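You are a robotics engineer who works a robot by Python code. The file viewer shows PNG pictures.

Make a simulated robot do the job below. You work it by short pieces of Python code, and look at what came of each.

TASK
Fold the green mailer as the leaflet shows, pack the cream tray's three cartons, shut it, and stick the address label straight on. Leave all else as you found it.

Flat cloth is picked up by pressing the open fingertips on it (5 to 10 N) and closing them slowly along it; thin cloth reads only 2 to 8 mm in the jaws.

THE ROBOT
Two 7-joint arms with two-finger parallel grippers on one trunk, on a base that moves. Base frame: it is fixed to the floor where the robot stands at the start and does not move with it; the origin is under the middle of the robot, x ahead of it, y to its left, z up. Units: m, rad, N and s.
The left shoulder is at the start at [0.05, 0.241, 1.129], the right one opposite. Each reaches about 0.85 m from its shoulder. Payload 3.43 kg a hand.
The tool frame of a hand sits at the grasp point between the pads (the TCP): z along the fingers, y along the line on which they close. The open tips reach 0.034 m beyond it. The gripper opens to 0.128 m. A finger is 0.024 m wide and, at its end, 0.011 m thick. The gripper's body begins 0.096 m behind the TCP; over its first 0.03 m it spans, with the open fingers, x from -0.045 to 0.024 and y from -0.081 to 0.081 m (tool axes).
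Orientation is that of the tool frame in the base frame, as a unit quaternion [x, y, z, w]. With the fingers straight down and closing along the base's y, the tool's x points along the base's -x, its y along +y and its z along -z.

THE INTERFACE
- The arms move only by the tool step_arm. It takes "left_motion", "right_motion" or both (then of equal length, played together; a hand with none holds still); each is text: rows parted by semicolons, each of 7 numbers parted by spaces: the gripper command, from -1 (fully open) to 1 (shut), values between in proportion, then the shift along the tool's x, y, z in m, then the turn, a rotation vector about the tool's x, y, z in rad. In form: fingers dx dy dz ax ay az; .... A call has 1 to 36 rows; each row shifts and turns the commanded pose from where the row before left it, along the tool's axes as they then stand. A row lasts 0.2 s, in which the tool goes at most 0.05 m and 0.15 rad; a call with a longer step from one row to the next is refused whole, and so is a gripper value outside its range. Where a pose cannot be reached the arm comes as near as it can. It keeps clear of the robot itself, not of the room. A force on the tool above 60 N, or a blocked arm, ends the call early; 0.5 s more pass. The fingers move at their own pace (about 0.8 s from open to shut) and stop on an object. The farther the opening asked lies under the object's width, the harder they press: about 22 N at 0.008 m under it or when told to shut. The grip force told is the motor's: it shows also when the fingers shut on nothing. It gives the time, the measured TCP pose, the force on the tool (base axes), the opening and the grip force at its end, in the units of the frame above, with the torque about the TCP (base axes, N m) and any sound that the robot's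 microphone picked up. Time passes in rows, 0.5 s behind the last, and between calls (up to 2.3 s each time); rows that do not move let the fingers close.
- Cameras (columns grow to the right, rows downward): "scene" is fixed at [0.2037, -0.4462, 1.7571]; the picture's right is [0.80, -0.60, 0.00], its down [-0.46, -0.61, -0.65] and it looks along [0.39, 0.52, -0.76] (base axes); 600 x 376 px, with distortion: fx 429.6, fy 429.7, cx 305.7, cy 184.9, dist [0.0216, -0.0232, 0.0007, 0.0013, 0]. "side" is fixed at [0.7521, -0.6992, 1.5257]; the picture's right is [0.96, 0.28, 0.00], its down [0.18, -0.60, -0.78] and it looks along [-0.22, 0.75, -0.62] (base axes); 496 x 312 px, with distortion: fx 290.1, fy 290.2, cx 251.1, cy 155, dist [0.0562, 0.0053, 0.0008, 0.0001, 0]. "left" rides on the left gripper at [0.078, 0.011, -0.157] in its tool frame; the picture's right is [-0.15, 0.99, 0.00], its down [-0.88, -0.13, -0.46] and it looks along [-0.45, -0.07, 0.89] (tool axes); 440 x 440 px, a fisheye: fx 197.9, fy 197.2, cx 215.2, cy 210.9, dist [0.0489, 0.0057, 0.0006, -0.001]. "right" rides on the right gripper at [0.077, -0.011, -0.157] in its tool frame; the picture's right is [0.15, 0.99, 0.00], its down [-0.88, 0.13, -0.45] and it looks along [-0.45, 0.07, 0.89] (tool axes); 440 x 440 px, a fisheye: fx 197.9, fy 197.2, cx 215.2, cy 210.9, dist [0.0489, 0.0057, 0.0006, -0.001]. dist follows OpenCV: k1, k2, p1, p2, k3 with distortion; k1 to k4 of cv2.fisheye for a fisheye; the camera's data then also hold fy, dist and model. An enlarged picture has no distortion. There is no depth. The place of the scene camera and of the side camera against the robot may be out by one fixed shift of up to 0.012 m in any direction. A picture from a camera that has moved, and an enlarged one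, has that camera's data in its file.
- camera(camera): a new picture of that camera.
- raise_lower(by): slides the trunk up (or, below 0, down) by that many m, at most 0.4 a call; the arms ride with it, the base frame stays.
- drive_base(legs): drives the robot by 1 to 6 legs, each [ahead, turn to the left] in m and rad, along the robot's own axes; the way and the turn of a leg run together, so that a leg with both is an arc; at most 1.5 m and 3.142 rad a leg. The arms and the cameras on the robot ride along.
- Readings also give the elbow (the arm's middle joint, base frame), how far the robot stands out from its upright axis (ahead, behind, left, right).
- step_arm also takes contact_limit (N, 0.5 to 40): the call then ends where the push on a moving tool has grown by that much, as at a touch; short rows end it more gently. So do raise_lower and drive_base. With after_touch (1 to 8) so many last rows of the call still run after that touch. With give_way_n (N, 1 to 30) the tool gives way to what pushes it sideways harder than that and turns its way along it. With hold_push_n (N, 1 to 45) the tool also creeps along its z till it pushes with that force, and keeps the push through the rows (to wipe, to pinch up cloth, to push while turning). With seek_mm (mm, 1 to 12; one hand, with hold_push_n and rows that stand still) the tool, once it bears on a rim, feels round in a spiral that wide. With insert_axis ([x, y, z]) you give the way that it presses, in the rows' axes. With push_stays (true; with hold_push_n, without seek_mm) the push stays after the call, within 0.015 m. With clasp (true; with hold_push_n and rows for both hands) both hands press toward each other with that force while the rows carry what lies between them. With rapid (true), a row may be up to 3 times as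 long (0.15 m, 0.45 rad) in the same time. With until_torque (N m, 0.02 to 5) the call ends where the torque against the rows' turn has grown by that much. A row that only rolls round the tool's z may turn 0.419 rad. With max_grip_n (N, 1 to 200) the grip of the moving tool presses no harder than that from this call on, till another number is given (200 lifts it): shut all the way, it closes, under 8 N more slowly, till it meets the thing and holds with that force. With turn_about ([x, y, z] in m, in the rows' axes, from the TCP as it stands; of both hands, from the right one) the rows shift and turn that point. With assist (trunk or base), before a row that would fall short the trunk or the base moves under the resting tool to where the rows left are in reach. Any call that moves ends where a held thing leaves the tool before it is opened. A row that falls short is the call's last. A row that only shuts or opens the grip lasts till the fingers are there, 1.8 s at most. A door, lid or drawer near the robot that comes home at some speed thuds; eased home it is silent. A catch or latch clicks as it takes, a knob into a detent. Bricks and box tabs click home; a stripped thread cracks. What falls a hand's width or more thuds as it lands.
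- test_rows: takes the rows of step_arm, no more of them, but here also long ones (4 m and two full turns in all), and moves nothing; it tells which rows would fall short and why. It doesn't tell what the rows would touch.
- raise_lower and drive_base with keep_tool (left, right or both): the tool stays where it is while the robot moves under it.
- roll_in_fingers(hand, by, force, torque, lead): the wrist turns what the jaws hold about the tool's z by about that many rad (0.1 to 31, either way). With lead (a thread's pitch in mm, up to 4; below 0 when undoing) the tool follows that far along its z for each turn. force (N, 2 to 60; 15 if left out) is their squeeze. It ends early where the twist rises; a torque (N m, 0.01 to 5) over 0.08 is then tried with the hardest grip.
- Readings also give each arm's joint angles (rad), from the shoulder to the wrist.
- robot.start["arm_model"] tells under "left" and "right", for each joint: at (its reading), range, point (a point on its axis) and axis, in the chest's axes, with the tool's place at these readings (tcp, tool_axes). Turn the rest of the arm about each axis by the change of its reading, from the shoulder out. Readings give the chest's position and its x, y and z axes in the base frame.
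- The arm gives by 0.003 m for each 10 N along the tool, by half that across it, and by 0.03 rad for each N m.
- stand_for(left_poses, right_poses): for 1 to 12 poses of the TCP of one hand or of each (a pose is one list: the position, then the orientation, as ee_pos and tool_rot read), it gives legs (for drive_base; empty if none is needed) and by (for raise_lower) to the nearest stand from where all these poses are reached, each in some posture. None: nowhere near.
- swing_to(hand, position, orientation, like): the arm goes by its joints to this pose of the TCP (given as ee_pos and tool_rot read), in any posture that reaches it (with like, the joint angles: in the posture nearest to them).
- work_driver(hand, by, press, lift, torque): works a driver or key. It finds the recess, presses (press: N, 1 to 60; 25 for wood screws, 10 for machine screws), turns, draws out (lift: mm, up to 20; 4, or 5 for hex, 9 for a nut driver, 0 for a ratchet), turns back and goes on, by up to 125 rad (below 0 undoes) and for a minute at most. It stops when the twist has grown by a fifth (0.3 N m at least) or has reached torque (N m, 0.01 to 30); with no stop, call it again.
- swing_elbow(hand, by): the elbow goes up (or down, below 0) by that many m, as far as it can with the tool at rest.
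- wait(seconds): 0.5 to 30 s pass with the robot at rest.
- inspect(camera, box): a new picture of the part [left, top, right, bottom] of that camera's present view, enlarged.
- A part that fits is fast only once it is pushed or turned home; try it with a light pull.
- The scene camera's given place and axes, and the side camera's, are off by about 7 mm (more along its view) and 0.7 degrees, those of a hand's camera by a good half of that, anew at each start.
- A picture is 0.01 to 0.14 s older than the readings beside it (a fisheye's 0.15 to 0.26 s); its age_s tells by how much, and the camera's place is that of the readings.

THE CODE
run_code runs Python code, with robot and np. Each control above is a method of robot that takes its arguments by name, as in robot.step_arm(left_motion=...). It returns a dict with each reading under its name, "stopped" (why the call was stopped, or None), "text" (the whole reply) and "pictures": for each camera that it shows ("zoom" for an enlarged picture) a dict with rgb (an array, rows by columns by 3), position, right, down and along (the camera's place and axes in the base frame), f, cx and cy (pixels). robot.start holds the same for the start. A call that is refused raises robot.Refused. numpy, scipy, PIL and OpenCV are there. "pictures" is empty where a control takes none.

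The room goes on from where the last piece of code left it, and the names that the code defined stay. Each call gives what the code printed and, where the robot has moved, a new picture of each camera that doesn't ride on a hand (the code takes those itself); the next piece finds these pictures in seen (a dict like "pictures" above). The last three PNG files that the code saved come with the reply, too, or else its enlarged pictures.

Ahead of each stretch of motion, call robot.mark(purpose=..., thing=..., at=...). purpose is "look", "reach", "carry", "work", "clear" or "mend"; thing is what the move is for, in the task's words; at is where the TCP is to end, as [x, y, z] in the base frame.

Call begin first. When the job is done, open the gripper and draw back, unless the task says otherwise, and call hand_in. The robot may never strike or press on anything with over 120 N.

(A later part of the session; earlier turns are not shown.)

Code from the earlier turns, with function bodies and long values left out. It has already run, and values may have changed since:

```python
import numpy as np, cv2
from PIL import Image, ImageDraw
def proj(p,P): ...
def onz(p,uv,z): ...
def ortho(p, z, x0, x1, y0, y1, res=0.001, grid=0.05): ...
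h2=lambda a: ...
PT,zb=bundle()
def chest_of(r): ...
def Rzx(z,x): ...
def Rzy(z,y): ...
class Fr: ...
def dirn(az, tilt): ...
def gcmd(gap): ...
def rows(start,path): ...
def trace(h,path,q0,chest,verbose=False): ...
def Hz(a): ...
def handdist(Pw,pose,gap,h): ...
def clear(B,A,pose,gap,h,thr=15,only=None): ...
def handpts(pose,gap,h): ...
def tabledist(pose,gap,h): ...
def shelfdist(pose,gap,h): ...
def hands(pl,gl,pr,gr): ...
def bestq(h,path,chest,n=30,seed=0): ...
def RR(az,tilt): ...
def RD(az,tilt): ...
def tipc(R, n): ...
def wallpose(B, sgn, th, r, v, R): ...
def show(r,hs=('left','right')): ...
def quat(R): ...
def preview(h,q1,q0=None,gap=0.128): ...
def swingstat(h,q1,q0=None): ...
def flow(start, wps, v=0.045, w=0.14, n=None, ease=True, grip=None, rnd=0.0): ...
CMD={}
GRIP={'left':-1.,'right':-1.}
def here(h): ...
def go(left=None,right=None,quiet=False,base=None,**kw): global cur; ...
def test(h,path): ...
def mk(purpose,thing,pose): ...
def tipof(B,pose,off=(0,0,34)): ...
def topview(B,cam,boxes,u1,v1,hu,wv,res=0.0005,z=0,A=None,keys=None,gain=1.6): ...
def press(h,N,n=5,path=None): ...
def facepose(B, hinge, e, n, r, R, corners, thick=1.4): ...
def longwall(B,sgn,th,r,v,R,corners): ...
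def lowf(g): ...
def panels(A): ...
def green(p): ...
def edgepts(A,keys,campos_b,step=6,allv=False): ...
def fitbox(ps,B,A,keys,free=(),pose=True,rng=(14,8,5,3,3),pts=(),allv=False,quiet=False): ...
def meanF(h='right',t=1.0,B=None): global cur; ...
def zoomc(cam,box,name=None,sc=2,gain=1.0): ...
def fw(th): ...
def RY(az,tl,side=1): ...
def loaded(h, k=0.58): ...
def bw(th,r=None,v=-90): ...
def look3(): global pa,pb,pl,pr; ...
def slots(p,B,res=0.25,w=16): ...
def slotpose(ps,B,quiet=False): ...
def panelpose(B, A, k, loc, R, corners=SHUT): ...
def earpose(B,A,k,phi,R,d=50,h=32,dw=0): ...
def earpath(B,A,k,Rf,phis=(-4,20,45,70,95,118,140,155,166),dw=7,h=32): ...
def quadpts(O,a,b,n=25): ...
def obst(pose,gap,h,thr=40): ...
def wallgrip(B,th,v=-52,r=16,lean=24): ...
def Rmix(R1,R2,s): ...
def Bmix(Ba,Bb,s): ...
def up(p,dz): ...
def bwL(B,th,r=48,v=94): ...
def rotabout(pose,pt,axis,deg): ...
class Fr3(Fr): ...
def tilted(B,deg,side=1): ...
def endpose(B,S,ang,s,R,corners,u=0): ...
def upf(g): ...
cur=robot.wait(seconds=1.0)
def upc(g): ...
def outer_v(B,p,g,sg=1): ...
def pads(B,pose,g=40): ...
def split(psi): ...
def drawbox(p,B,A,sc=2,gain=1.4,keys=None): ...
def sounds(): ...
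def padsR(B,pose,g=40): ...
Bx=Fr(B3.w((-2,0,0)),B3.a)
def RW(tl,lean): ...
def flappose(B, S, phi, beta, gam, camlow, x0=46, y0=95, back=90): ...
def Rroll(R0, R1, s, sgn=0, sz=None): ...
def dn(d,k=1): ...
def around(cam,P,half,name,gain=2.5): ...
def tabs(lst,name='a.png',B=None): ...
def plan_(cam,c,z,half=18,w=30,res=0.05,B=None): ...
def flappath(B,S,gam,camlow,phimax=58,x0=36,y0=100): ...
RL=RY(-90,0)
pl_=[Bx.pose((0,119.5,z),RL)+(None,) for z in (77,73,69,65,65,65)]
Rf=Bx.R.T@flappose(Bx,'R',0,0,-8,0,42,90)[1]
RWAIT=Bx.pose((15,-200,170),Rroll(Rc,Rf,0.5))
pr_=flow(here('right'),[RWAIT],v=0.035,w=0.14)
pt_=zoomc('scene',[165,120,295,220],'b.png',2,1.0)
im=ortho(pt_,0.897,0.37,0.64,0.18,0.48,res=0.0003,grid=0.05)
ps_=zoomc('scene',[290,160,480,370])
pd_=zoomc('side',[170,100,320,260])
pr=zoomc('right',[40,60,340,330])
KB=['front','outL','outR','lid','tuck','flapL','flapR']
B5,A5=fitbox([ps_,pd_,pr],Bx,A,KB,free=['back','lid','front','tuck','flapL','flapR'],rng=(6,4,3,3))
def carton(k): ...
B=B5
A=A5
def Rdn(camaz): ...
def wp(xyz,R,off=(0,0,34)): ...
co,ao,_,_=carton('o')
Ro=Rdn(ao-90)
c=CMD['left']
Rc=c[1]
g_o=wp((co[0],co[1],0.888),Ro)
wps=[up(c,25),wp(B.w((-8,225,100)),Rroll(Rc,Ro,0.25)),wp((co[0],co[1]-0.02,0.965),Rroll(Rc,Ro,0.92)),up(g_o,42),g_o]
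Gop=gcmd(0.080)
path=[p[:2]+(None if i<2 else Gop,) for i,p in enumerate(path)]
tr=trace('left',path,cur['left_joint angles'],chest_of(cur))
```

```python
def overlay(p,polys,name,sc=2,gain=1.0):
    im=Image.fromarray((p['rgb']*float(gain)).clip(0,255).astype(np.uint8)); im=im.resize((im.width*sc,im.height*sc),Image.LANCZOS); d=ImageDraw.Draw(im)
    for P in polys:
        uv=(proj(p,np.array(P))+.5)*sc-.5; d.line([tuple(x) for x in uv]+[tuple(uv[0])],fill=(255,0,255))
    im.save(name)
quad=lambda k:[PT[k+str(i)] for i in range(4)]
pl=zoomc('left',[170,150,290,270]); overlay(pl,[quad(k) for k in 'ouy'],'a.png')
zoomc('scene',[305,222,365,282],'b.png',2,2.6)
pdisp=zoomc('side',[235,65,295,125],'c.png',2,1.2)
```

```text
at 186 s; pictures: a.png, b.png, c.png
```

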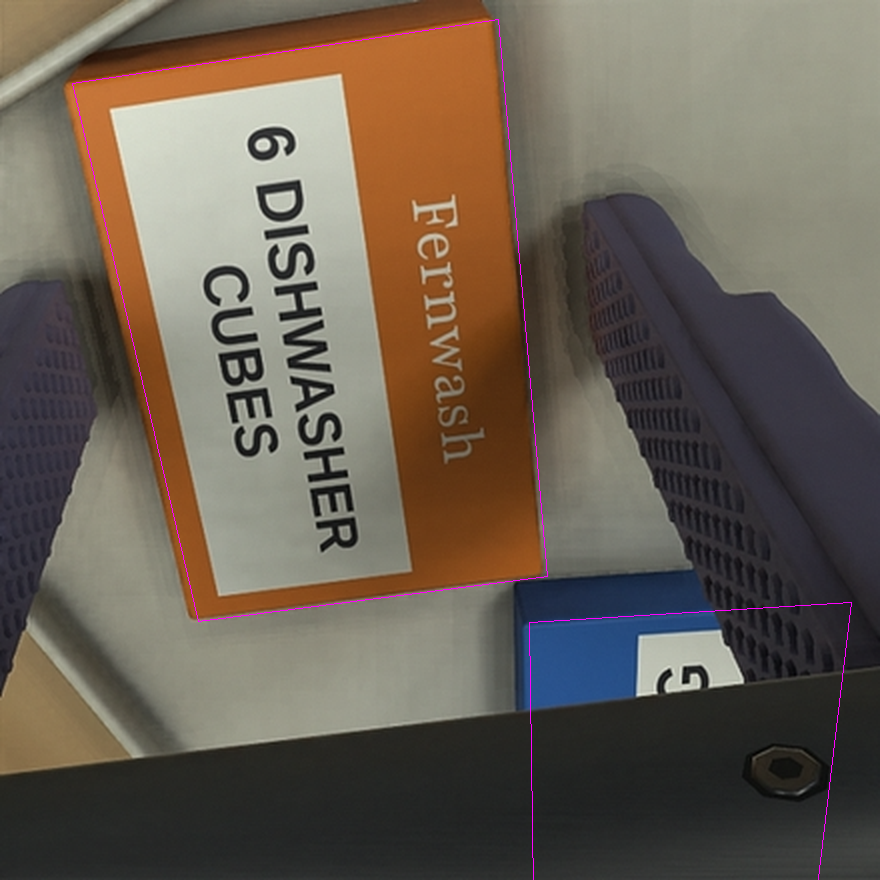

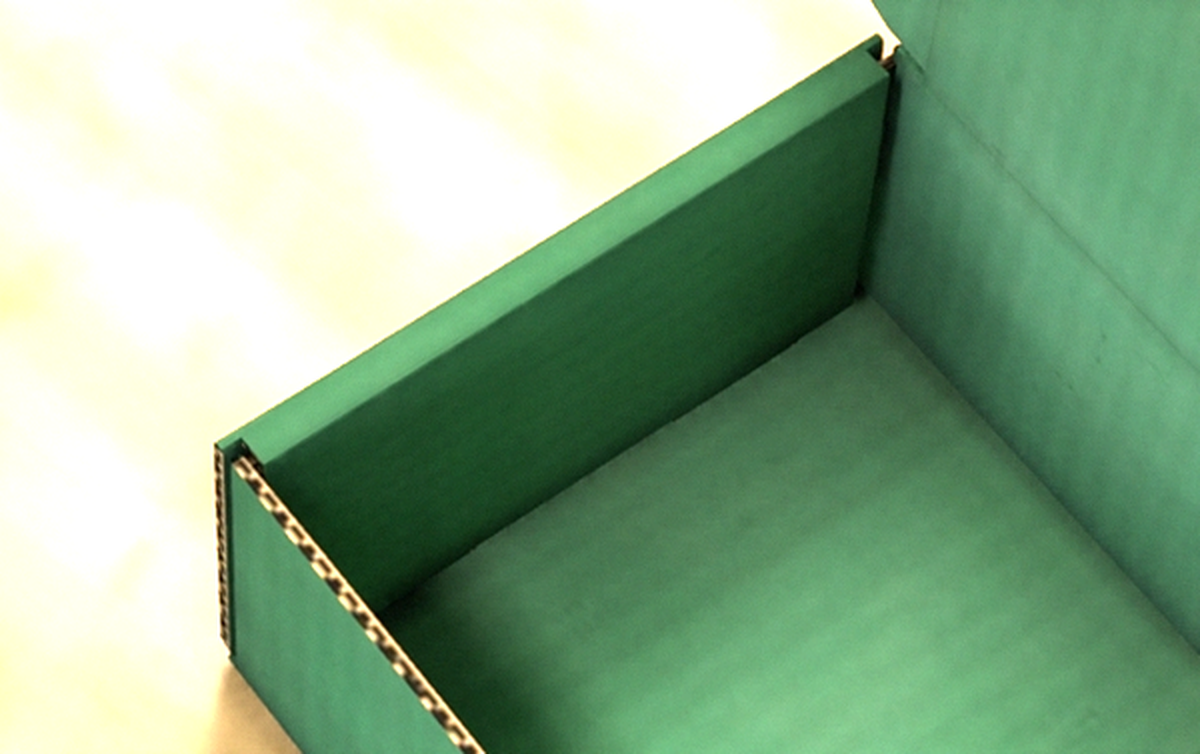

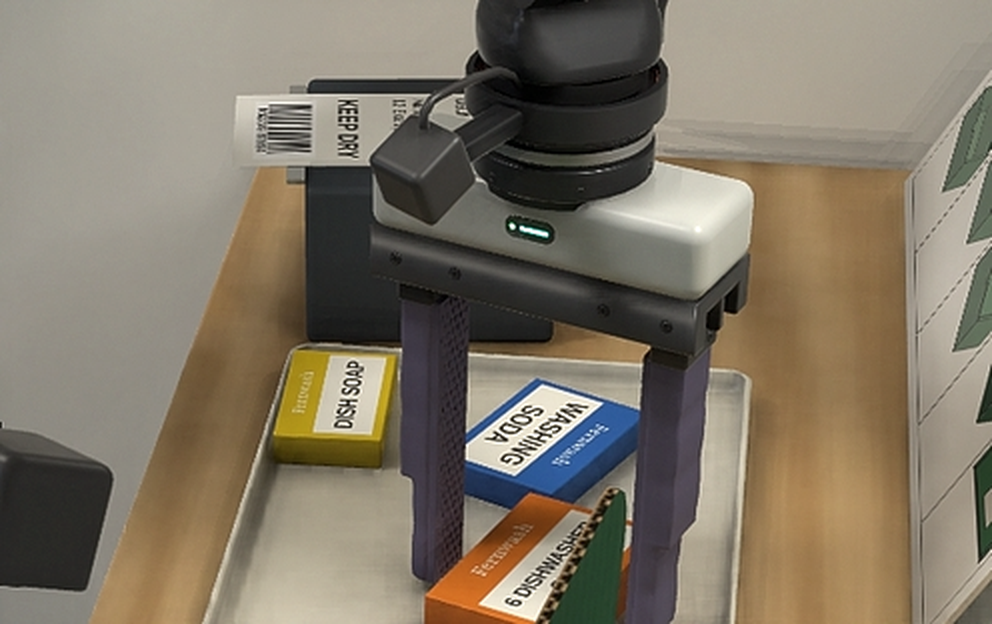

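```python
RB=Rdn(180)
def carry(tgt_uv,ztip,via_z=105,lift=35):
    c=here('left'); tgt=B.pose((tgt_uv[0],tgt_uv[1],ztip),RB); Rt=tgt[1]
    wps=[up(c,lift),wp(B.w((-5,330,via_z)),Rroll(c[1],Rt,0.42)),wp(B.w((-12,170,via_z+5)),Rroll(c[1],Rt,1.0)),B.pose((tgt_uv[0]-2,tgt_uv[1]+22,via_z),RB),up(tgt,72),up(tgt,14)]
    path=flow(c,wps,v=0.04,w=0.14,rnd=0.018,ease=False)
    return [up(c,6)+(None,)]+path+[up(tgt,4)+(None,),tgt+(None,),tgt+(None,)],tgt
c=here('left')
mk('reach','orange carton',c); go(left=[c+(gcmd(0.04),)],max_grip_n=12)
path,tgt=carry((4,-49),5.3); g=cur['left_finger_gap']
for p in path: print(tipof(B,p),clear(B,A,p,g,'left',thr=15),hands(p,g,here('right'),0.02))
ok=test('left',path)
if ok and 0.05<g<0.06:
    mk('carry','orange carton',tgt); go(left=path); sounds()
    pl=zoomc('left',[110,100,330,300]); drawbox(pl,B,A,keys=['floor','inR','front']).save('a.png')
```

```text
t 187.7 stopped: None
left [0.5422, 0.2742, 0.9225] [-0.623, 0.782, -0.001, -0.001] F [0.5, 0.0, -0.4] T [0.03, 0.03, -0.02] gap 0.0579 10.8 q [1.59, 1.32, -1.51, 2.03, 1.61, -1.64, 2.23]
left joints allow a turn about the tool's z of: [5.236, -0.698] | chest [0.1018, -0.0092, 1.1326]
left err mm [0.  0.  0.4] deg [-0.02 -0.16  0.  ]
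[-21.1 451.1  11.8] {} (np.float64(467.6), 'cam')
[-20.3 445.3  40.9] {} (np.float64(456.1), 'cam')
[-16.7 418.2  58.3] {} (np.float64(430.7), 'cam')
[-12.8 388.9  73.8] {} (np.float64(406.2), 'cam')
[ -8.9 359.6  89.3] {} (np.float64(384.2), 'cam')
[ -5.7 330.4 103. ] {} (np.float64(361.7), 'cam')
[ -6.2 302.2 105.9] {} (np.float64(335.0), 'cam')
[ -7.4 274.2 106.7] {} (np.float64(307.7), 'cam')
[ -8.7 246.1 107.6] {} (np.float64(280.4), 'cam')
[ -9.9 218.1 108.5] {} (np.float64(255.4), 'cam')
[-11.1 190.1 109.4] {} (np.float64(229.5), 'cam')
[-11.1 158.4 109.7] {} (np.float64(197.0), 'cam')
[ -8.4 118.8 108.7] {} (np.float64(159.6), 'cam')
[ -5.5  79.  107.7] {} (np.float64(123.5), 'cam')
[ -2.7  39.2 106.7] {} (np.float64(88.7), 'cam')
[ 1.000e-01 -7.000e-01  1.057e+02] {} (np.float64(50.9), 'cam')
[  2.8 -35.2  93.9] {} (np.float64(21.6), 'cam')
[  4.  -49.   59.2] {} (np.float64(1.9), 'cam')
[  4.  -49.   19.3] {'earBR': (np.float64(14.2), 'fing-'), 'stripR': (np.float64(10.8), 'fing-'), 'inR': (np.float64(10.8), 'fing-')} (np.float64(17.4), 'cam')
[  4.  -49.    9.3] {'floor': (np.float64(9.7), 'tip+'), 'earFR': (np.float64(14.1), 'fing-'), 'earBR': (np.float64(14.0), 'fing-'), 'stripR': (np.float64(10.8), 'fing-'), 'inR': (np.float64(10.8), 'fing-')} (np.float64(27.3), 'cam')
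[  4.  -49.    5.3] {'floor': (np.float64(5.7), 'tip+'), 'earFR': (np.float64(14.0), 'fing-'), 'earBR': (np.float64(14.0), 'fing-'), 'stripR': (np.float64(10.8), 'fing-'), 'inR': (np.float64(10.8), 'fing-')} (np.float64(30.2), 'body')
[  4.  -49.    5.3] {'floor': (np.float64(5.7), 'tip+'), 'earFR': (np.float64(14.0), 'fing-'), 'earBR': (np.float64(14.0), 'fing-'), 'stripR': (np.float64(10.8), 'fing-'), 'inR': (np.float64(10.8), 'fing-')} (np.float64(30.2), 'body')
left 22 rows: left hand would fall short: row 18 (row 18: the arm would meet the robot's body; short by 0.025 m and 0.0 rad; another posture of the arm reaches the last pose; with assist the robot looks for a place from which the rows are in reach)
at 188 s; pictures: scene, side
```

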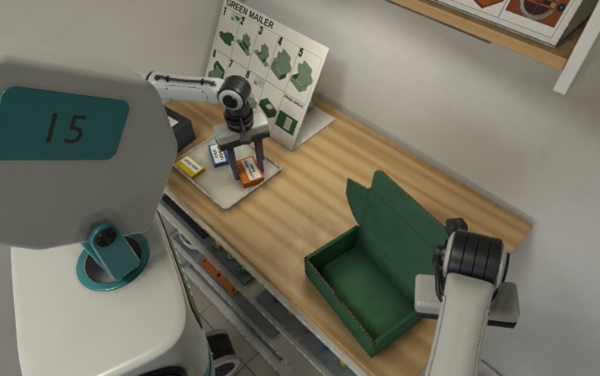

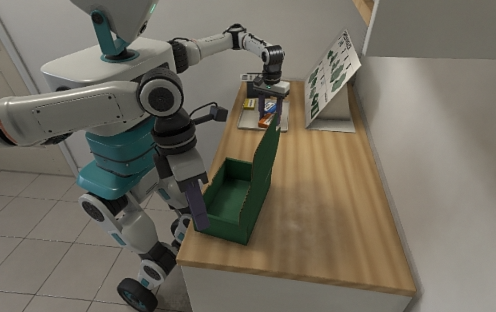

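```python
def test2(pl,pr):
    n=max(len(pl),len(pr)); a={}
    for h,p in (('left',pl),('right',pr)):
        p=list(p)+[p[-1]]*(n-len(p)); a[h+'_motion']=rows(here(h),[(x[0],x[1],GRIP[h] if x[2] is None else x[2]) for x in p])
    r=robot.test_rows(**a); print(n,'rows:',r['text']); return 'fall short' not in r['text']
cr=here('right'); RW2=(cr[0]+B.R@np.array([0,-0.055,0.02]),cr[1]); pr_=flow(cr,[RW2],v=0.015)
if test2(path,pr_):
    mk('carry','orange carton',tgt); go(left=path,right=pr_); sounds(); print(tipof(B,here('left')))
    pl=zoomc('left',[110,100,330,300]); drawbox(pl,B,A,keys=['floor','inR','front']).save('a.png')
```

```text
22 rows: left hand would fall short: row 18 (row 18: the arm would meet the robot's body; short by 0.025 m and 0.0 rad; another posture of the arm reaches the last pose; with assist the robot looks for a place from which the rows are in reach)
at 188 s; pictures: scene, side
```

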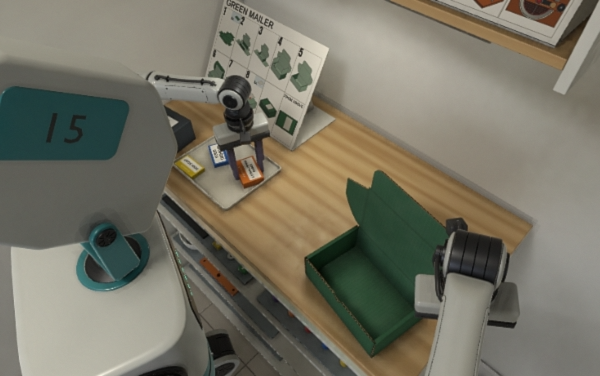

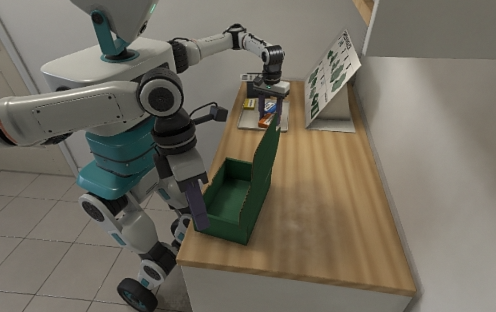

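```python
tr=trace('left',path,cur['left_joint angles'],chest_of(cur)); print([t[0].round(2).tolist() for t in tr[15:19]])
print([hands(p,g,RW2,0.02) for p in path[15:19]])
c=here('left')
def carry2(tgt_uv,ztip,v_in=20,z_in=35,via_z=105,lift=35):
    c=here('left'); tgt=B.pose((tgt_uv[0],tgt_uv[1],ztip),RB); Rt=tgt[1]
    wps=[up(c,lift),wp(B.w((-5,330,via_z)),Rroll(c[1],Rt,0.42)),wp(B.w((-12,170,via_z+5)),Rroll(c[1],Rt,1.0)),B.pose((tgt_uv[0]-3,v_in+15,via_z),RB),B.pose((tgt_uv[0],v_in-25,z_in+20),RB),up(tgt,12)]
    path=flow(c,wps,v=0.04,w=0.14,rnd=0.018,ease=False)
    return [up(c,6)+(None,)]+path+[up(tgt,4)+(None,),tgt+(None,),tgt+(None,)],tgt
p2,tgt=carry2((4,-49),5.3); print([hands(p,g,here('right'),0.02)[0] for p in p2[13:]]); test('left',p2)
```

```text
[[1.87, -0.14, -1.58, 1.04, 1.85, -1.68, 1.33], [1.84, -0.28, -1.59, 0.84, 1.83, -1.67, 1.27], [1.78, -0.33, -1.63, 0.79, 1.8, -1.62, 1.26], [1.71, -0.31, -1.67, 0.83, 1.76, -1.56, 1.28]]
[(np.float64(103.0), 'cam'), (np.float64(67.9), 'cam'), (np.float64(56.4), 'cam'), (np.float64(67.9), 'cam')]
[np.float64(145.2), np.float64(112.0), np.float64(81.4), np.float64(54.7), np.float64(30.2), np.float64(19.3), np.float64(27.3), np.float64(30.2), np.float64(30.2)]
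left 22 rows: every row is in reach
at 188 s; pictures: scene, side
```

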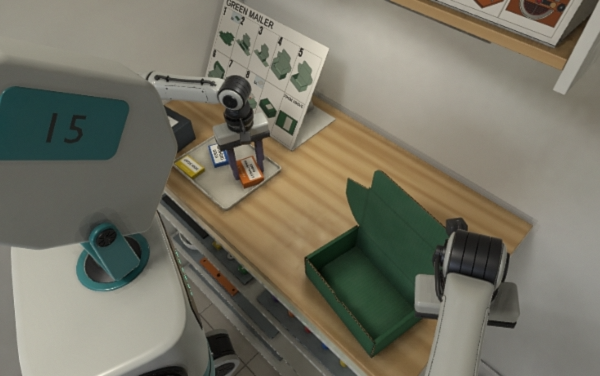

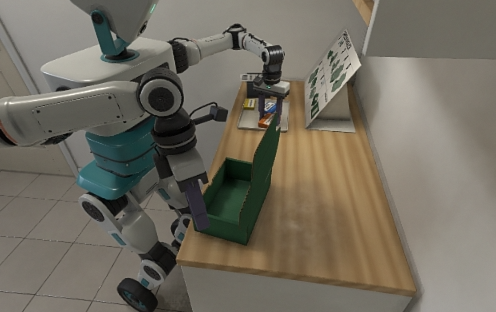

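```python
print([clear(B,A,p,g,'left',thr=9) for p in p2[10:]])
mk('carry','orange carton',tgt); go(left=p2); sounds(); print(tipof(B,here('left')))
pl=zoomc('left',[110,100,330,300]); drawbox(pl,B,A,keys=['floor','inR','front']).save('a.png')
```

```text
[{}, {}, {}, {}, {}, {}, {}, {}, {}, {}, {'floor': (np.float64(5.7), 'tip+')}, {'floor': (np.float64(5.7), 'tip+')}]
t 192.2 stopped: None
left [0.5527, -0.2261, 0.9222] [0.013, 1.0, 0.001, -0.001] F [-0.7, -0.1, 0.7] T [0.01, 0.1, -0.03] gap 0.0579 10.6 q [1.63, -0.31, -1.56, 0.83, 1.62, -1.61, 1.29]
left joints allow a turn about the tool's z of: [4.189, -1.571] | chest [0.1025, -0.009, 1.1287]
left err mm [0.6 0.5 0.2] deg [0.12 0.11 0.25]
SOUND: [] {}
[  4.5 -48.4   5.5]
at 192 s; pictures: scene, side, a.png
```

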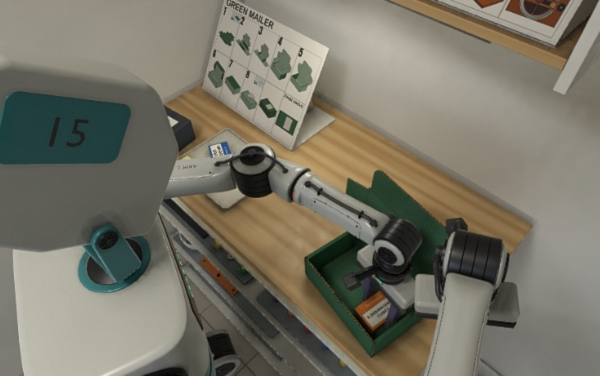

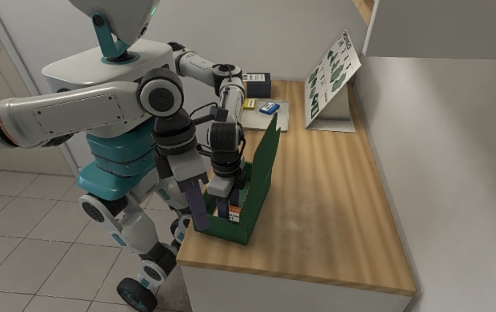

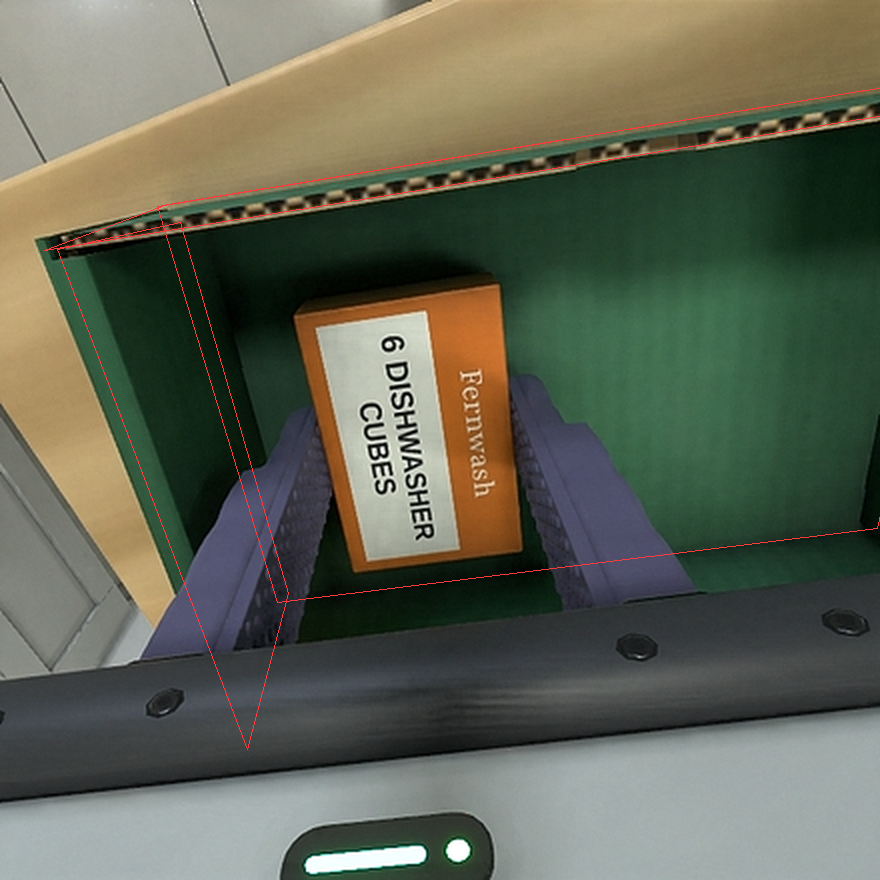

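```python
c=here('left'); G66=gcmd(0.066)
cu,au,_,_=carton('u'); Ru=Rdn(au+180); g_u=wp((cu[0]+0.0005,cu[1],0.8865),Ru)
mk('clear','orange carton',up(c,24)); 
out=[c+(G66,)]
wps=[up(c,26),B.pose((2,-5,62),RB),B.pose((-4,40,105),RB),wp(B.w((-14,200,108)),Rroll(c[1],Ru,0.3)),wp((cu[0],cu[1]-0.03,0.96),Ru),up(g_u,38),g_u]
path=flow(c,wps,v=0.042,w=0.14,rnd=0.014)
path=[p[:2]+(G66 if tipof(B,p)[2]<80 and tipof(B,p)[1]<100 else gcmd(0.098),) for p in path]
for p in path: print(tipof(B,p),clear(B,A,p,0.066 if p[2]==G66 else 0.098,'left',thr=12),{k:v for k,v in obst(p,0.098,'left',20).items() if k!='orange'},hands(p,0.066,here('right'),0.02)[0])
if test('left',out+path):
    go(left=out,quiet=True)
    mk('reach','blue carton',g_u); go(left=path)
    pl=zoomc('left',[140,90,320,270]); overlay(pl,[quad(k) for k in 'uy'],'a.png')
```

```text
[  4.5 -47.1  24.8] {'stripR': (np.float64(8.5), 'fing-'), 'inR': (np.float64(8.5), 'fing-')} {} 11.3
[  2.9 -20.8  50.9] {} {} 27.8
[ 0.   9.8 76.2] {} {} 57.0
[ -3.7  39.4 101.5] {} {} 87.7
[ -6.4  77.9 105.7] {} {} 122.3
[ -8.9 117.7 106.5] {} {} 157.9
[-11.3 157.6 107.2] {} {} 195.0
[-14.  197.4 107.6] {} {} 233.1
[-18.1 237.  104.5] {} {} 272.3
[-22.4 276.5 100.9] {} {} 311.8
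[-26.7 316.   97.2] {} {} 351.4
[-31.1 355.5  93.5] {} {} 391.1
[-35.4 395.   89.8] {} {} 430.8
[-39.7 434.5  86.1] {} {} 470.6
[-44.1 474.1  82.4] {} {} 510.5
[-48.4 513.6  78.7] {} {} 550.4
[-50.3 544.6  58.5] {} {} 583.5
[-50.5 558.8  23.8] {} {'tray': (np.float64(18.7), 'tip+'), 'blue': (np.float64(12.3), 'tip-')} 599.5
[-50.5 558.8   3.8] {} {'tray': (np.float64(13.0), 'tip+'), 'blue': (np.float64(8.4), 'tip-')} 601.2
left 20 rows: every row is in reach
t 197.5 stopped: None
left [0.5145, 0.3806, 0.9223] [0.146, 0.989, -0.003, 0.0] F [0.3, 1.0, -0.3] T [0.01, 0.02, 0.0] gap 0.098 0.1 q [1.57, 1.62, -1.48, 2.0, 1.62, -1.65, 0.27]
left joints allow a turn about the tool's z of: [3.142, -2.618] | chest [0.1037, -0.0085, 1.132]
left err mm [-1.6 -2.   1.8] deg [-0.34  0.05  0.18]
at 197 s; pictures: scene, side, a.png
```

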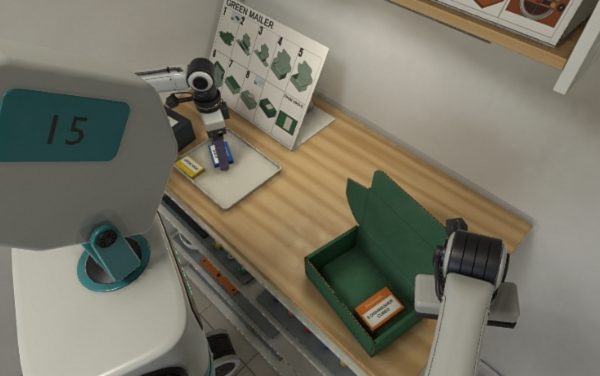

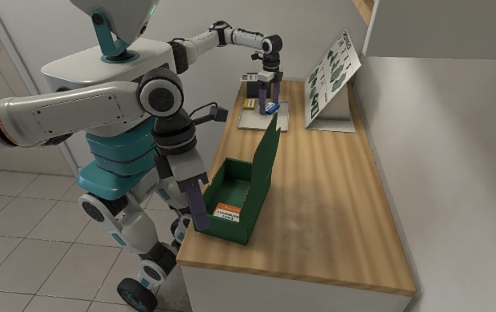

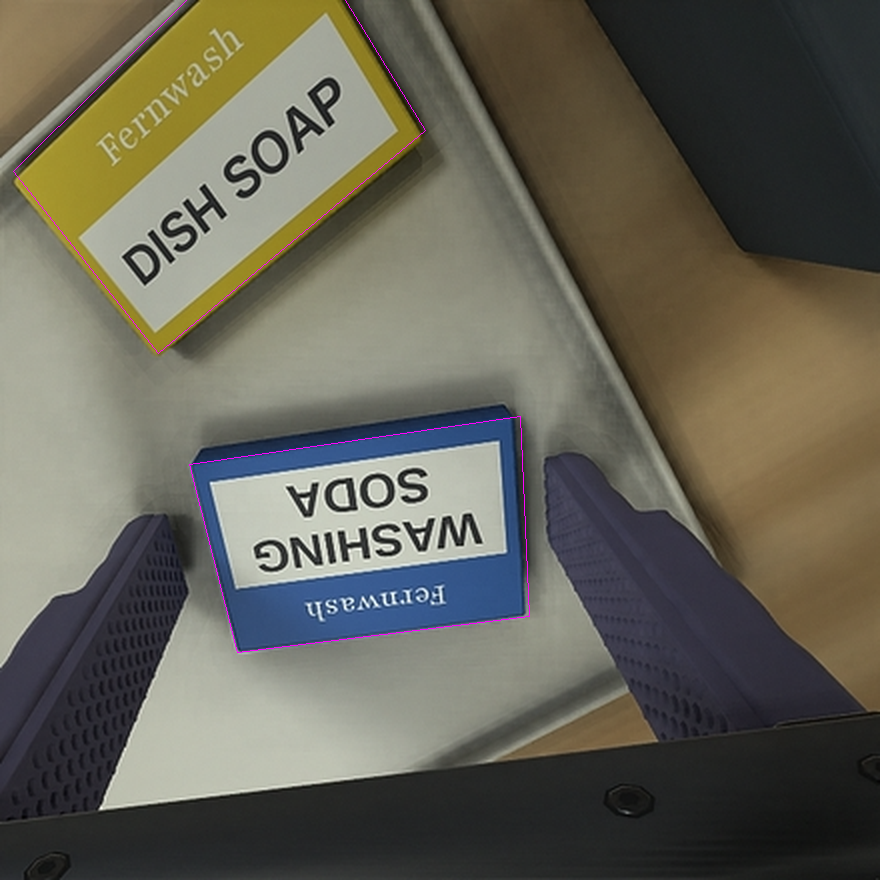

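```python
py=zoomc('left',[130,50,260,180]); ortho(py,0.893,0.38,0.47,0.335,0.455,res=0.00012,grid=0.01).save('a.png'); print(py['position'])
pD1=zoomc('left',[200,0,440,200],'b.png',2,1.3)
pD2=zoomc('scene',[155,95,215,165],'c.png',2,1.3)
```

```text
[0.44217041 0.41522316 1.08605721]
at 197 s; pictures: a.png, b.png, c.png
```

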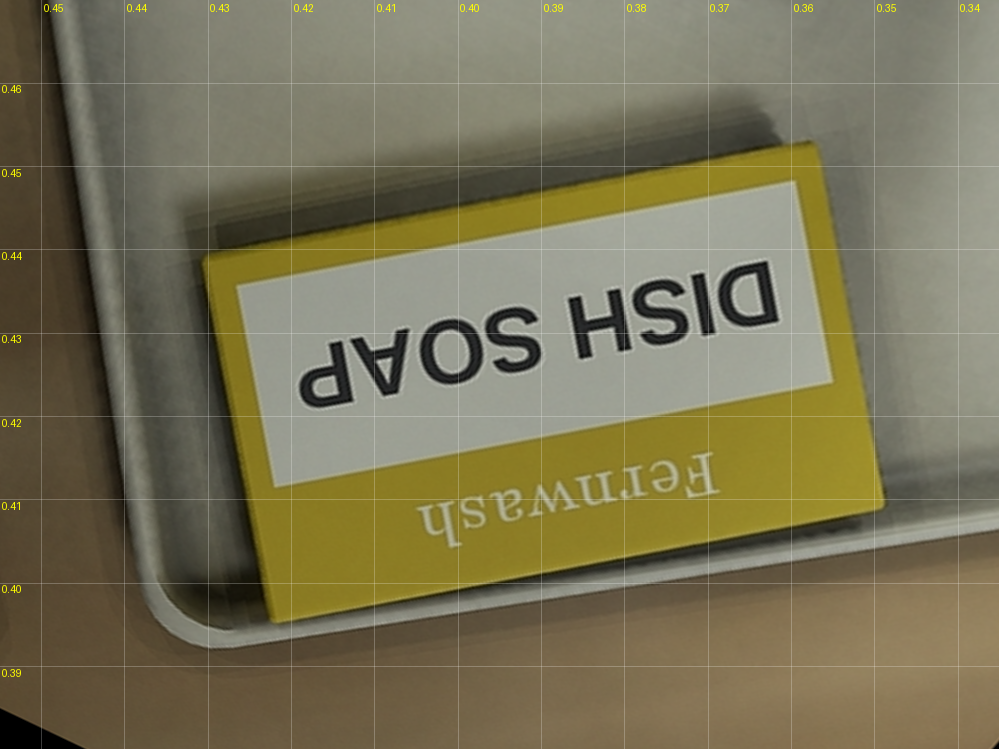

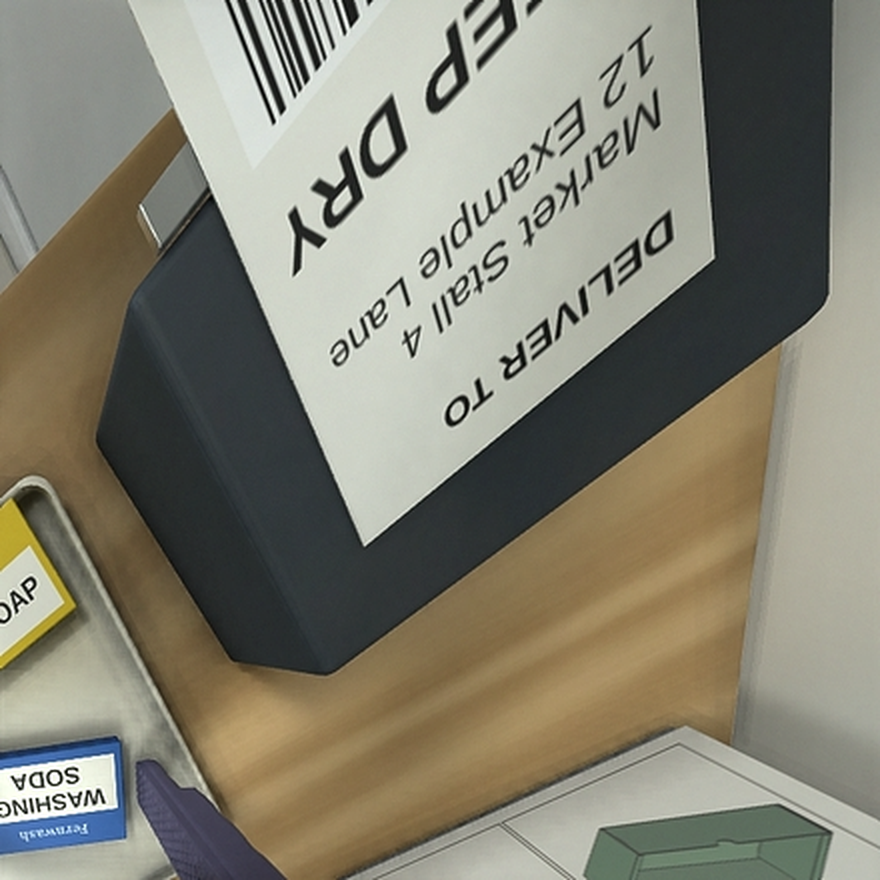

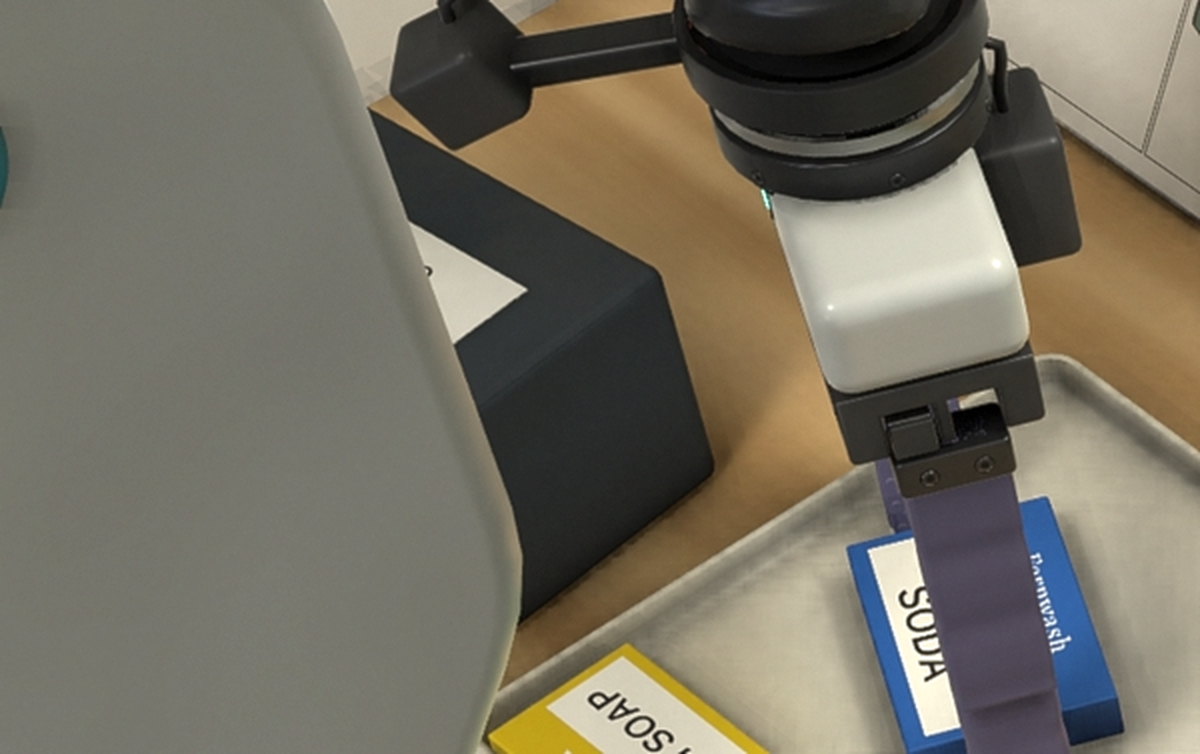

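```python
mk('reach','blue carton',g_u); go(left=[g_u+(gcmd(0.088),),g_u+(gcmd(0.06),)],max_grip_n=12)
g=cur['left_finger_gap']; zt=(here('left')[0][2]-0.034-0.8825)*1000; print(zt)
def carry3(tgt_uv,ztip,via_z=105,lift=35):
    c=here('left'); tgt=B.pose((tgt_uv[0],tgt_uv[1],ztip),RB); Rt=tgt[1]
    wps=[up(c,lift),wp(B.w((-35,400,via_z-10)),Rroll(c[1],Rt,0.35)),wp(B.w((-20,190,via_z+3)),Rt),B.pose((min(tgt_uv[0],5),tgt_uv[1]+14,via_z),RB),up(tgt,70),up(tgt,14)]
    path=flow(c,wps,v=0.04,w=0.14,rnd=0.014,ease=False)
    return [up(c,6)+(None,)]+path+[up(tgt,4)+(None,),tgt+(None,),tgt+(None,)],tgt
path,tgt=carry3((-28,39.5),zt-0.2)
for p in path: print(tipof(B,p),clear(B,A,p,g,'left',thr=15))
if test('left',path) and 0.075<g<0.085:
    mk('carry','blue carton',tgt); go(left=path); sounds(); print(tipof(B,here('left')))
    pl=zoomc('left',[110,100,330,300]); drawbox(pl,B,A,keys=['floor','inL','front']).save('a.png')
```

```text
t 198.8 stopped: None
left [0.5148, 0.3818, 0.9195] [0.146, 0.989, 0.001, -0.001] F [1.4, 0.2, 0.7] T [-0.01, 0.01, -0.07] gap 0.0797 10.5 q [1.56, 1.61, -1.48, 2.0, 1.6, -1.65, 0.27]
left joints allow a turn about the tool's z of: [3.142, -2.618] | chest [0.1037, -0.0084, 1.132]
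left err mm [-1.3 -0.8 -1. ] deg [0.13 0.1  0.18]
3.0000000000000027
[-51.8 558.    8.8] {}
[-51.2 552.8  36.9] {}
[-47.8 520.   51.6] {}
[-44.  484.7  64.4] {}
[-40.2 449.3  77.2] {}
[-36.5 413.9  90. ] {}
[-33.4 377.2  96.4] {}
[-30.7 339.5  98.7] {}
[-28.  301.9 101.1] {}
[-25.3 264.2 103.4] {}
[-22.6 226.6 105.7] {}
[-20.5 188.9 107.7] {}
[-22.3 151.2 107.1] {}
[-24.5 113.5 106.3] {}
[-26.7  75.8 105.5] {}
[-28.   47.3  90.8] {}
[-28.   39.5  54.6] {}
[-28.   39.5  16.8] {'earFL': (np.float64(12.6), 'fing+'), 'stripL': (np.float64(9.5), 'fing+'), 'inL': (np.float64(9.5), 'fing+')}
[-28.   39.5   6.8] {'floor': (np.float64(7.2), 'tip+'), 'earFL': (np.float64(12.6), 'fing+'), 'stripL': (np.float64(9.5), 'fing+'), 'inL': (np.float64(9.4), 'fing+')}
[-28.   39.5   2.8] {'floor': (np.float64(3.2), 'tip+'), 'earFL': (np.float64(12.6), 'fing+'), 'stripL': (np.float64(9.5), 'fing+'), 'inL': (np.float64(9.4), 'fing+')}
[-28.   39.5   2.8] {'floor': (np.float64(3.2), 'tip+'), 'earFL': (np.float64(12.6), 'fing+'), 'stripL': (np.float64(9.5), 'fing+'), 'inL': (np.float64(9.4), 'fing+')}
left 21 rows: every row is in reach
t 203.1 stopped: None
left [0.5221, -0.1362, 0.919] [0.018, 1.0, 0.001, 0.001] F [-0.8, 1.5, 5.8] T [0.06, 0.08, 0.02] gap 0.0797 10.4 q [1.63, 0.05, -1.57, 1.43, 1.63, -1.58, 1.52]
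left joints allow a turn about the tool's z of: [4.363, -1.396] | chest [0.1011, -0.0092, 1.1314]
left err mm [-0.7  0.9 -0.5] deg [ 0.11 -0.12 -0.32]
SOUND: [] {}
[-28.6  40.5   2.3]
at 203 s; pictures: scene, side, a.png
```

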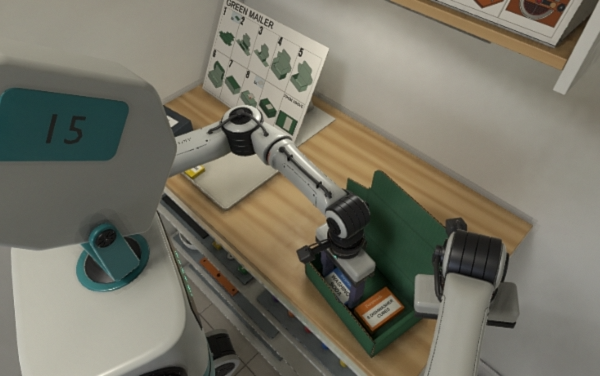

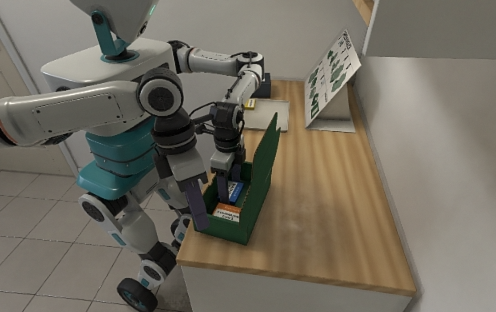

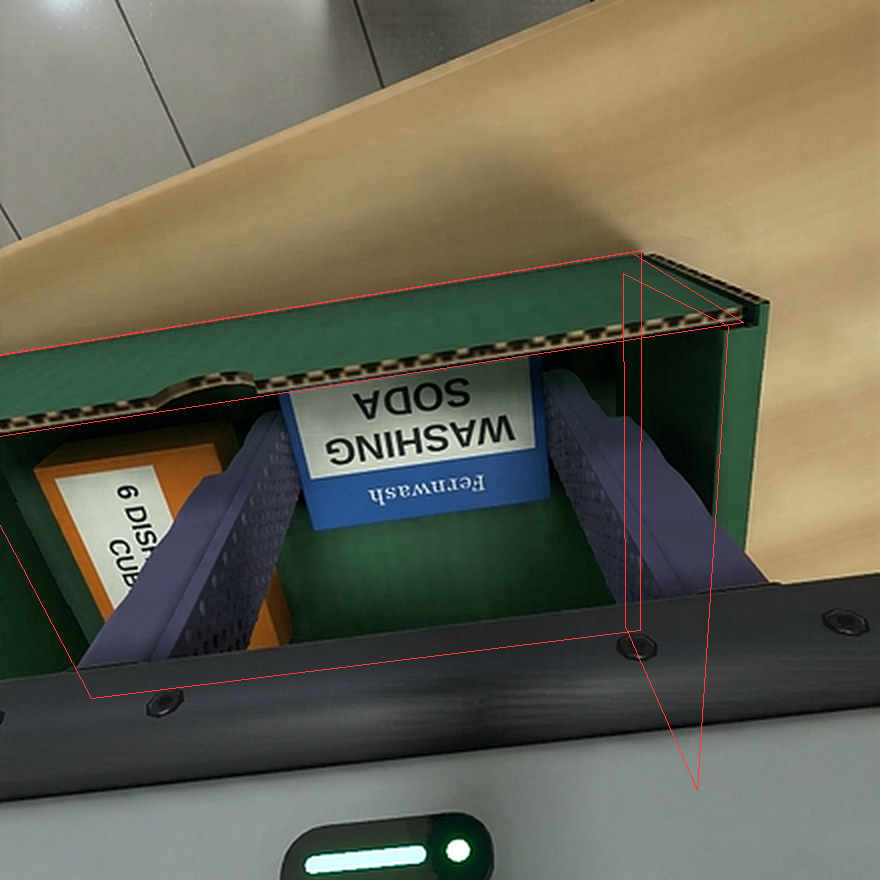

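```python
c=here('left'); G87=gcmd(0.087); cm=(c[0]+np.array([0,-0.0008,-0.003]),c[1])
cy=np.array([0.4246,0.3904]); ay=10.6; Ry_=Rdn(ay+180); ev=dirn(ay+90,90)
g_y=wp((cy[0]-ev[0]*0.001,cy[1]-ev[1]*0.001,0.890),Ry_); hov=up(g_y,15)
mk('clear','blue carton',up(c,85))
c1=(c[0]+np.array([0,-0.0008,0.001]),c[1])
go(left=[c1+(None,),c1+(G87,)],base={'left':cm},quiet=True); print(tipof(B,here('left')),cur['left_force'],cur['left_finger_gap'])
c=here('left')
wps=[up(c,82),B.pose((-30,70,108),RB),wp(B.w((-70,280,100)),Rroll(c[1],Ry_,0.5)),wp((cy[0],cy[1]-0.03,0.955),Ry_),up(g_y,35),hov]
path=flow(c,wps,v=0.042,w=0.14,rnd=0.012)
path=[p[:2]+(G87 if i<5 else gcmd(0.0775),) for i,p in enumerate(path)]
for p in path: print(tipof(B,p),clear(B,A,p,0.087,'left',thr=8),{k:v for k,v in obst(p,0.08,'left',25).items() if k not in('orange','blue')})
tr=trace('left',path,cur['left_joint angles'],chest_of(cur)); print(tr[-1][0].round(2),tr[-1][2][3].round(2))
if test('left',path):
    mk('reach','yellow carton',g_y); go(left=path)
    py=zoomc('left',[150,150,300,280]); overlay(py,[quad('y')],'a.png')
    ps_=zoomc('scene',[165,140,225,195],'b.png')
```

```text
[-27.4  41.6   4.6] [-0.2, 0.4, 0.1] 0.0876
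[-27.4  41.6  25.2] {'earFL': (np.float64(7.5), 'fing+'), 'stripL': (np.float64(3.7), 'fing+'), 'inL': (np.float64(3.7), 'fing+')} {}
[-27.4  41.6  66.3] {} {}
[-28.9  58.2  99.1] {} {}
[-34.9  95.9 107. ] {} {}
[-42.6 136.3 105.5] {} {}
[-50.3 176.7 103.9] {} {}
[-58.  217.1 102.4] {} {}
[-65.7 257.5 100.9] {} {}
[-74.9 297.4  98.1] {} {}
[-86.  336.8  93.8] {} {}
[-97.  376.2  89.5] {} {}
[-108.1  415.6   85.2] {} {}
[-119.1  455.    80.9] {} {}
[-130.2  494.4   76.6] {} {}
[-140.4  532.9   70.2] {} {}
[-141.9  560.2   41.8] {} {}
[-141.9  562.8   22.3] {} {'tray': (np.float64(12.0), 'tip+'), 'yellow': (np.float64(7.1), 'tip+')}
[ 1.8   1.9  -1.58  2.28  1.65 -1.78  0.75] [0.17 0.53 1.11]
left 17 rows: every row is in reach
t 207.9 stopped: None
left [0.4226, 0.3891, 0.9398] [-0.093, 0.996, 0.0, 0.001] F [-0.1, -0.1, -0.2] T [0.02, -0.01, -0.02] gap 0.0777 0.1 q [1.68, 1.91, -1.48, 2.29, 1.67, -1.74, 0.74]
left joints allow a turn about the tool's z of: [3.665, -2.269] | chest [0.1009, -0.0084, 1.1309]
left err mm [-2.2 -0.3  0.8] deg [ 0.01 -0.11  0.07]
at 208 s; pictures: scene, side, a.png, b.png
```

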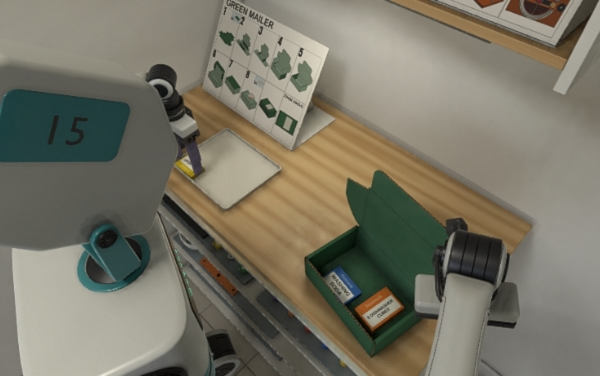

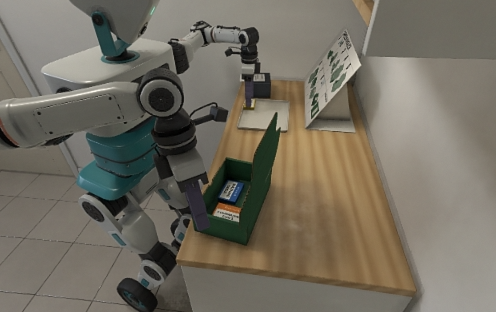

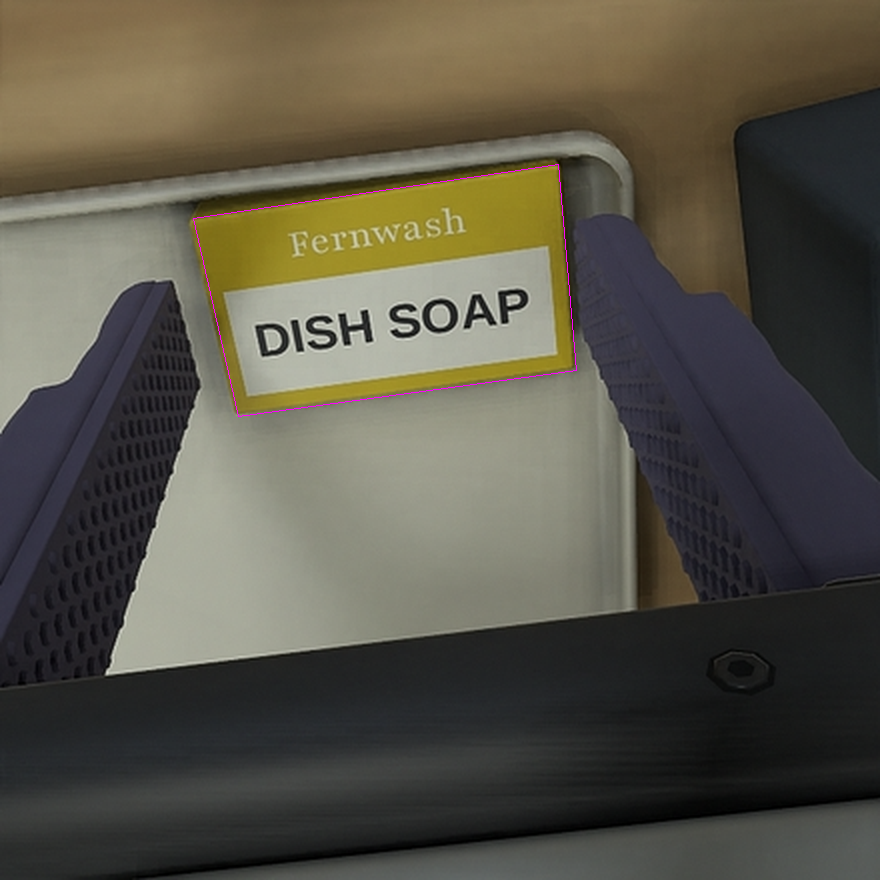

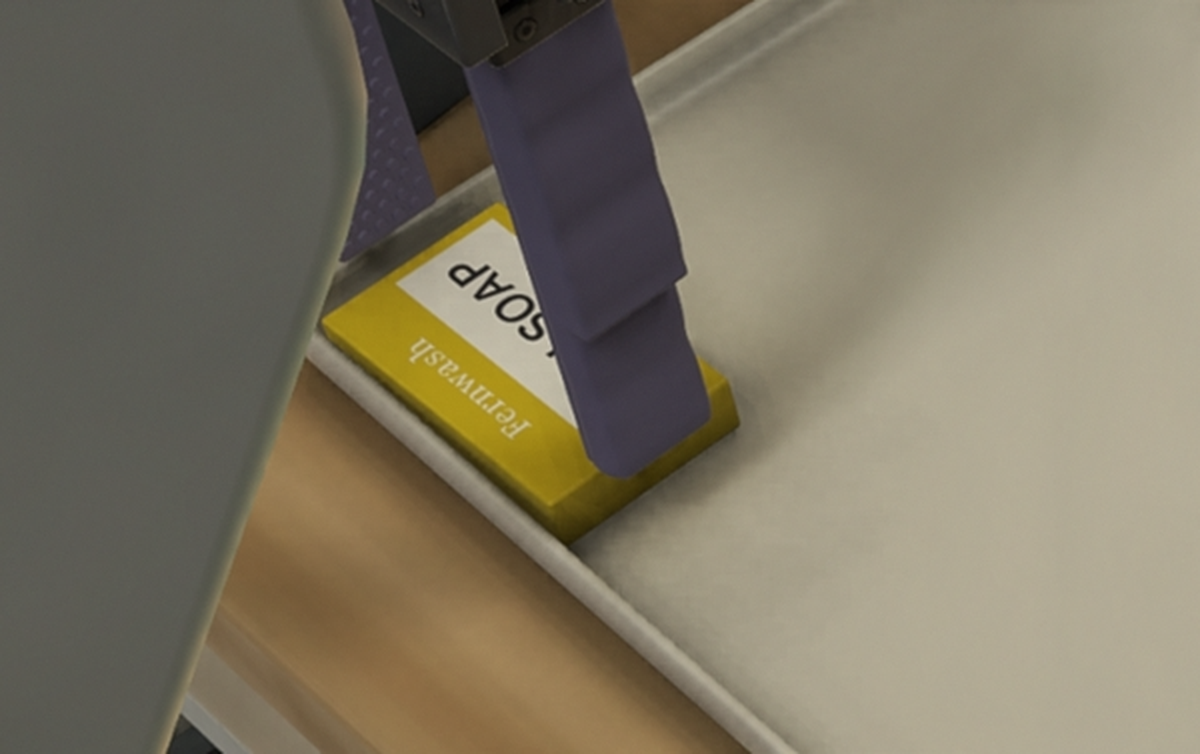

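```python
P,R=here('left'); T=lambda X:((np.array(X)-P)@R*1000).round(1)
print([T(onz(py,h2(uv),0.8975)) for uv in ((192,219),(557,165),(575,367),(236,415))])
print([T(onz(py,h2(uv),P[2]-0.034)) for uv in ((577,222),(583,330),(172,283),(199,385))])
pz=zoomc('left',[225,165,275,225],'a.png',2,1.6)
pD3=zoomc('left',[260,40,440,260],'b.png',2,1.2); print(pD3['position'])
pD4=zoomc('side',[232,62,282,102],'c.png',2,1.2)
```

```text
[array([ 21.3, -34.7,  42.3]), array([21.2, 38. , 42.3]), array([-22.7,  38.6,  42.3]), array([-23.2, -35.3,  42.4])]
[array([12. , 39.9, 34. ]), array([-10.6,  39.6,  34. ]), array([ 11.6, -39.7,  34. ]), array([-11. , -39.5,  34. ])]
[0.34219859 0.38538833 1.104053  ]
at 208 s; pictures: a.png, b.png, c.png
```

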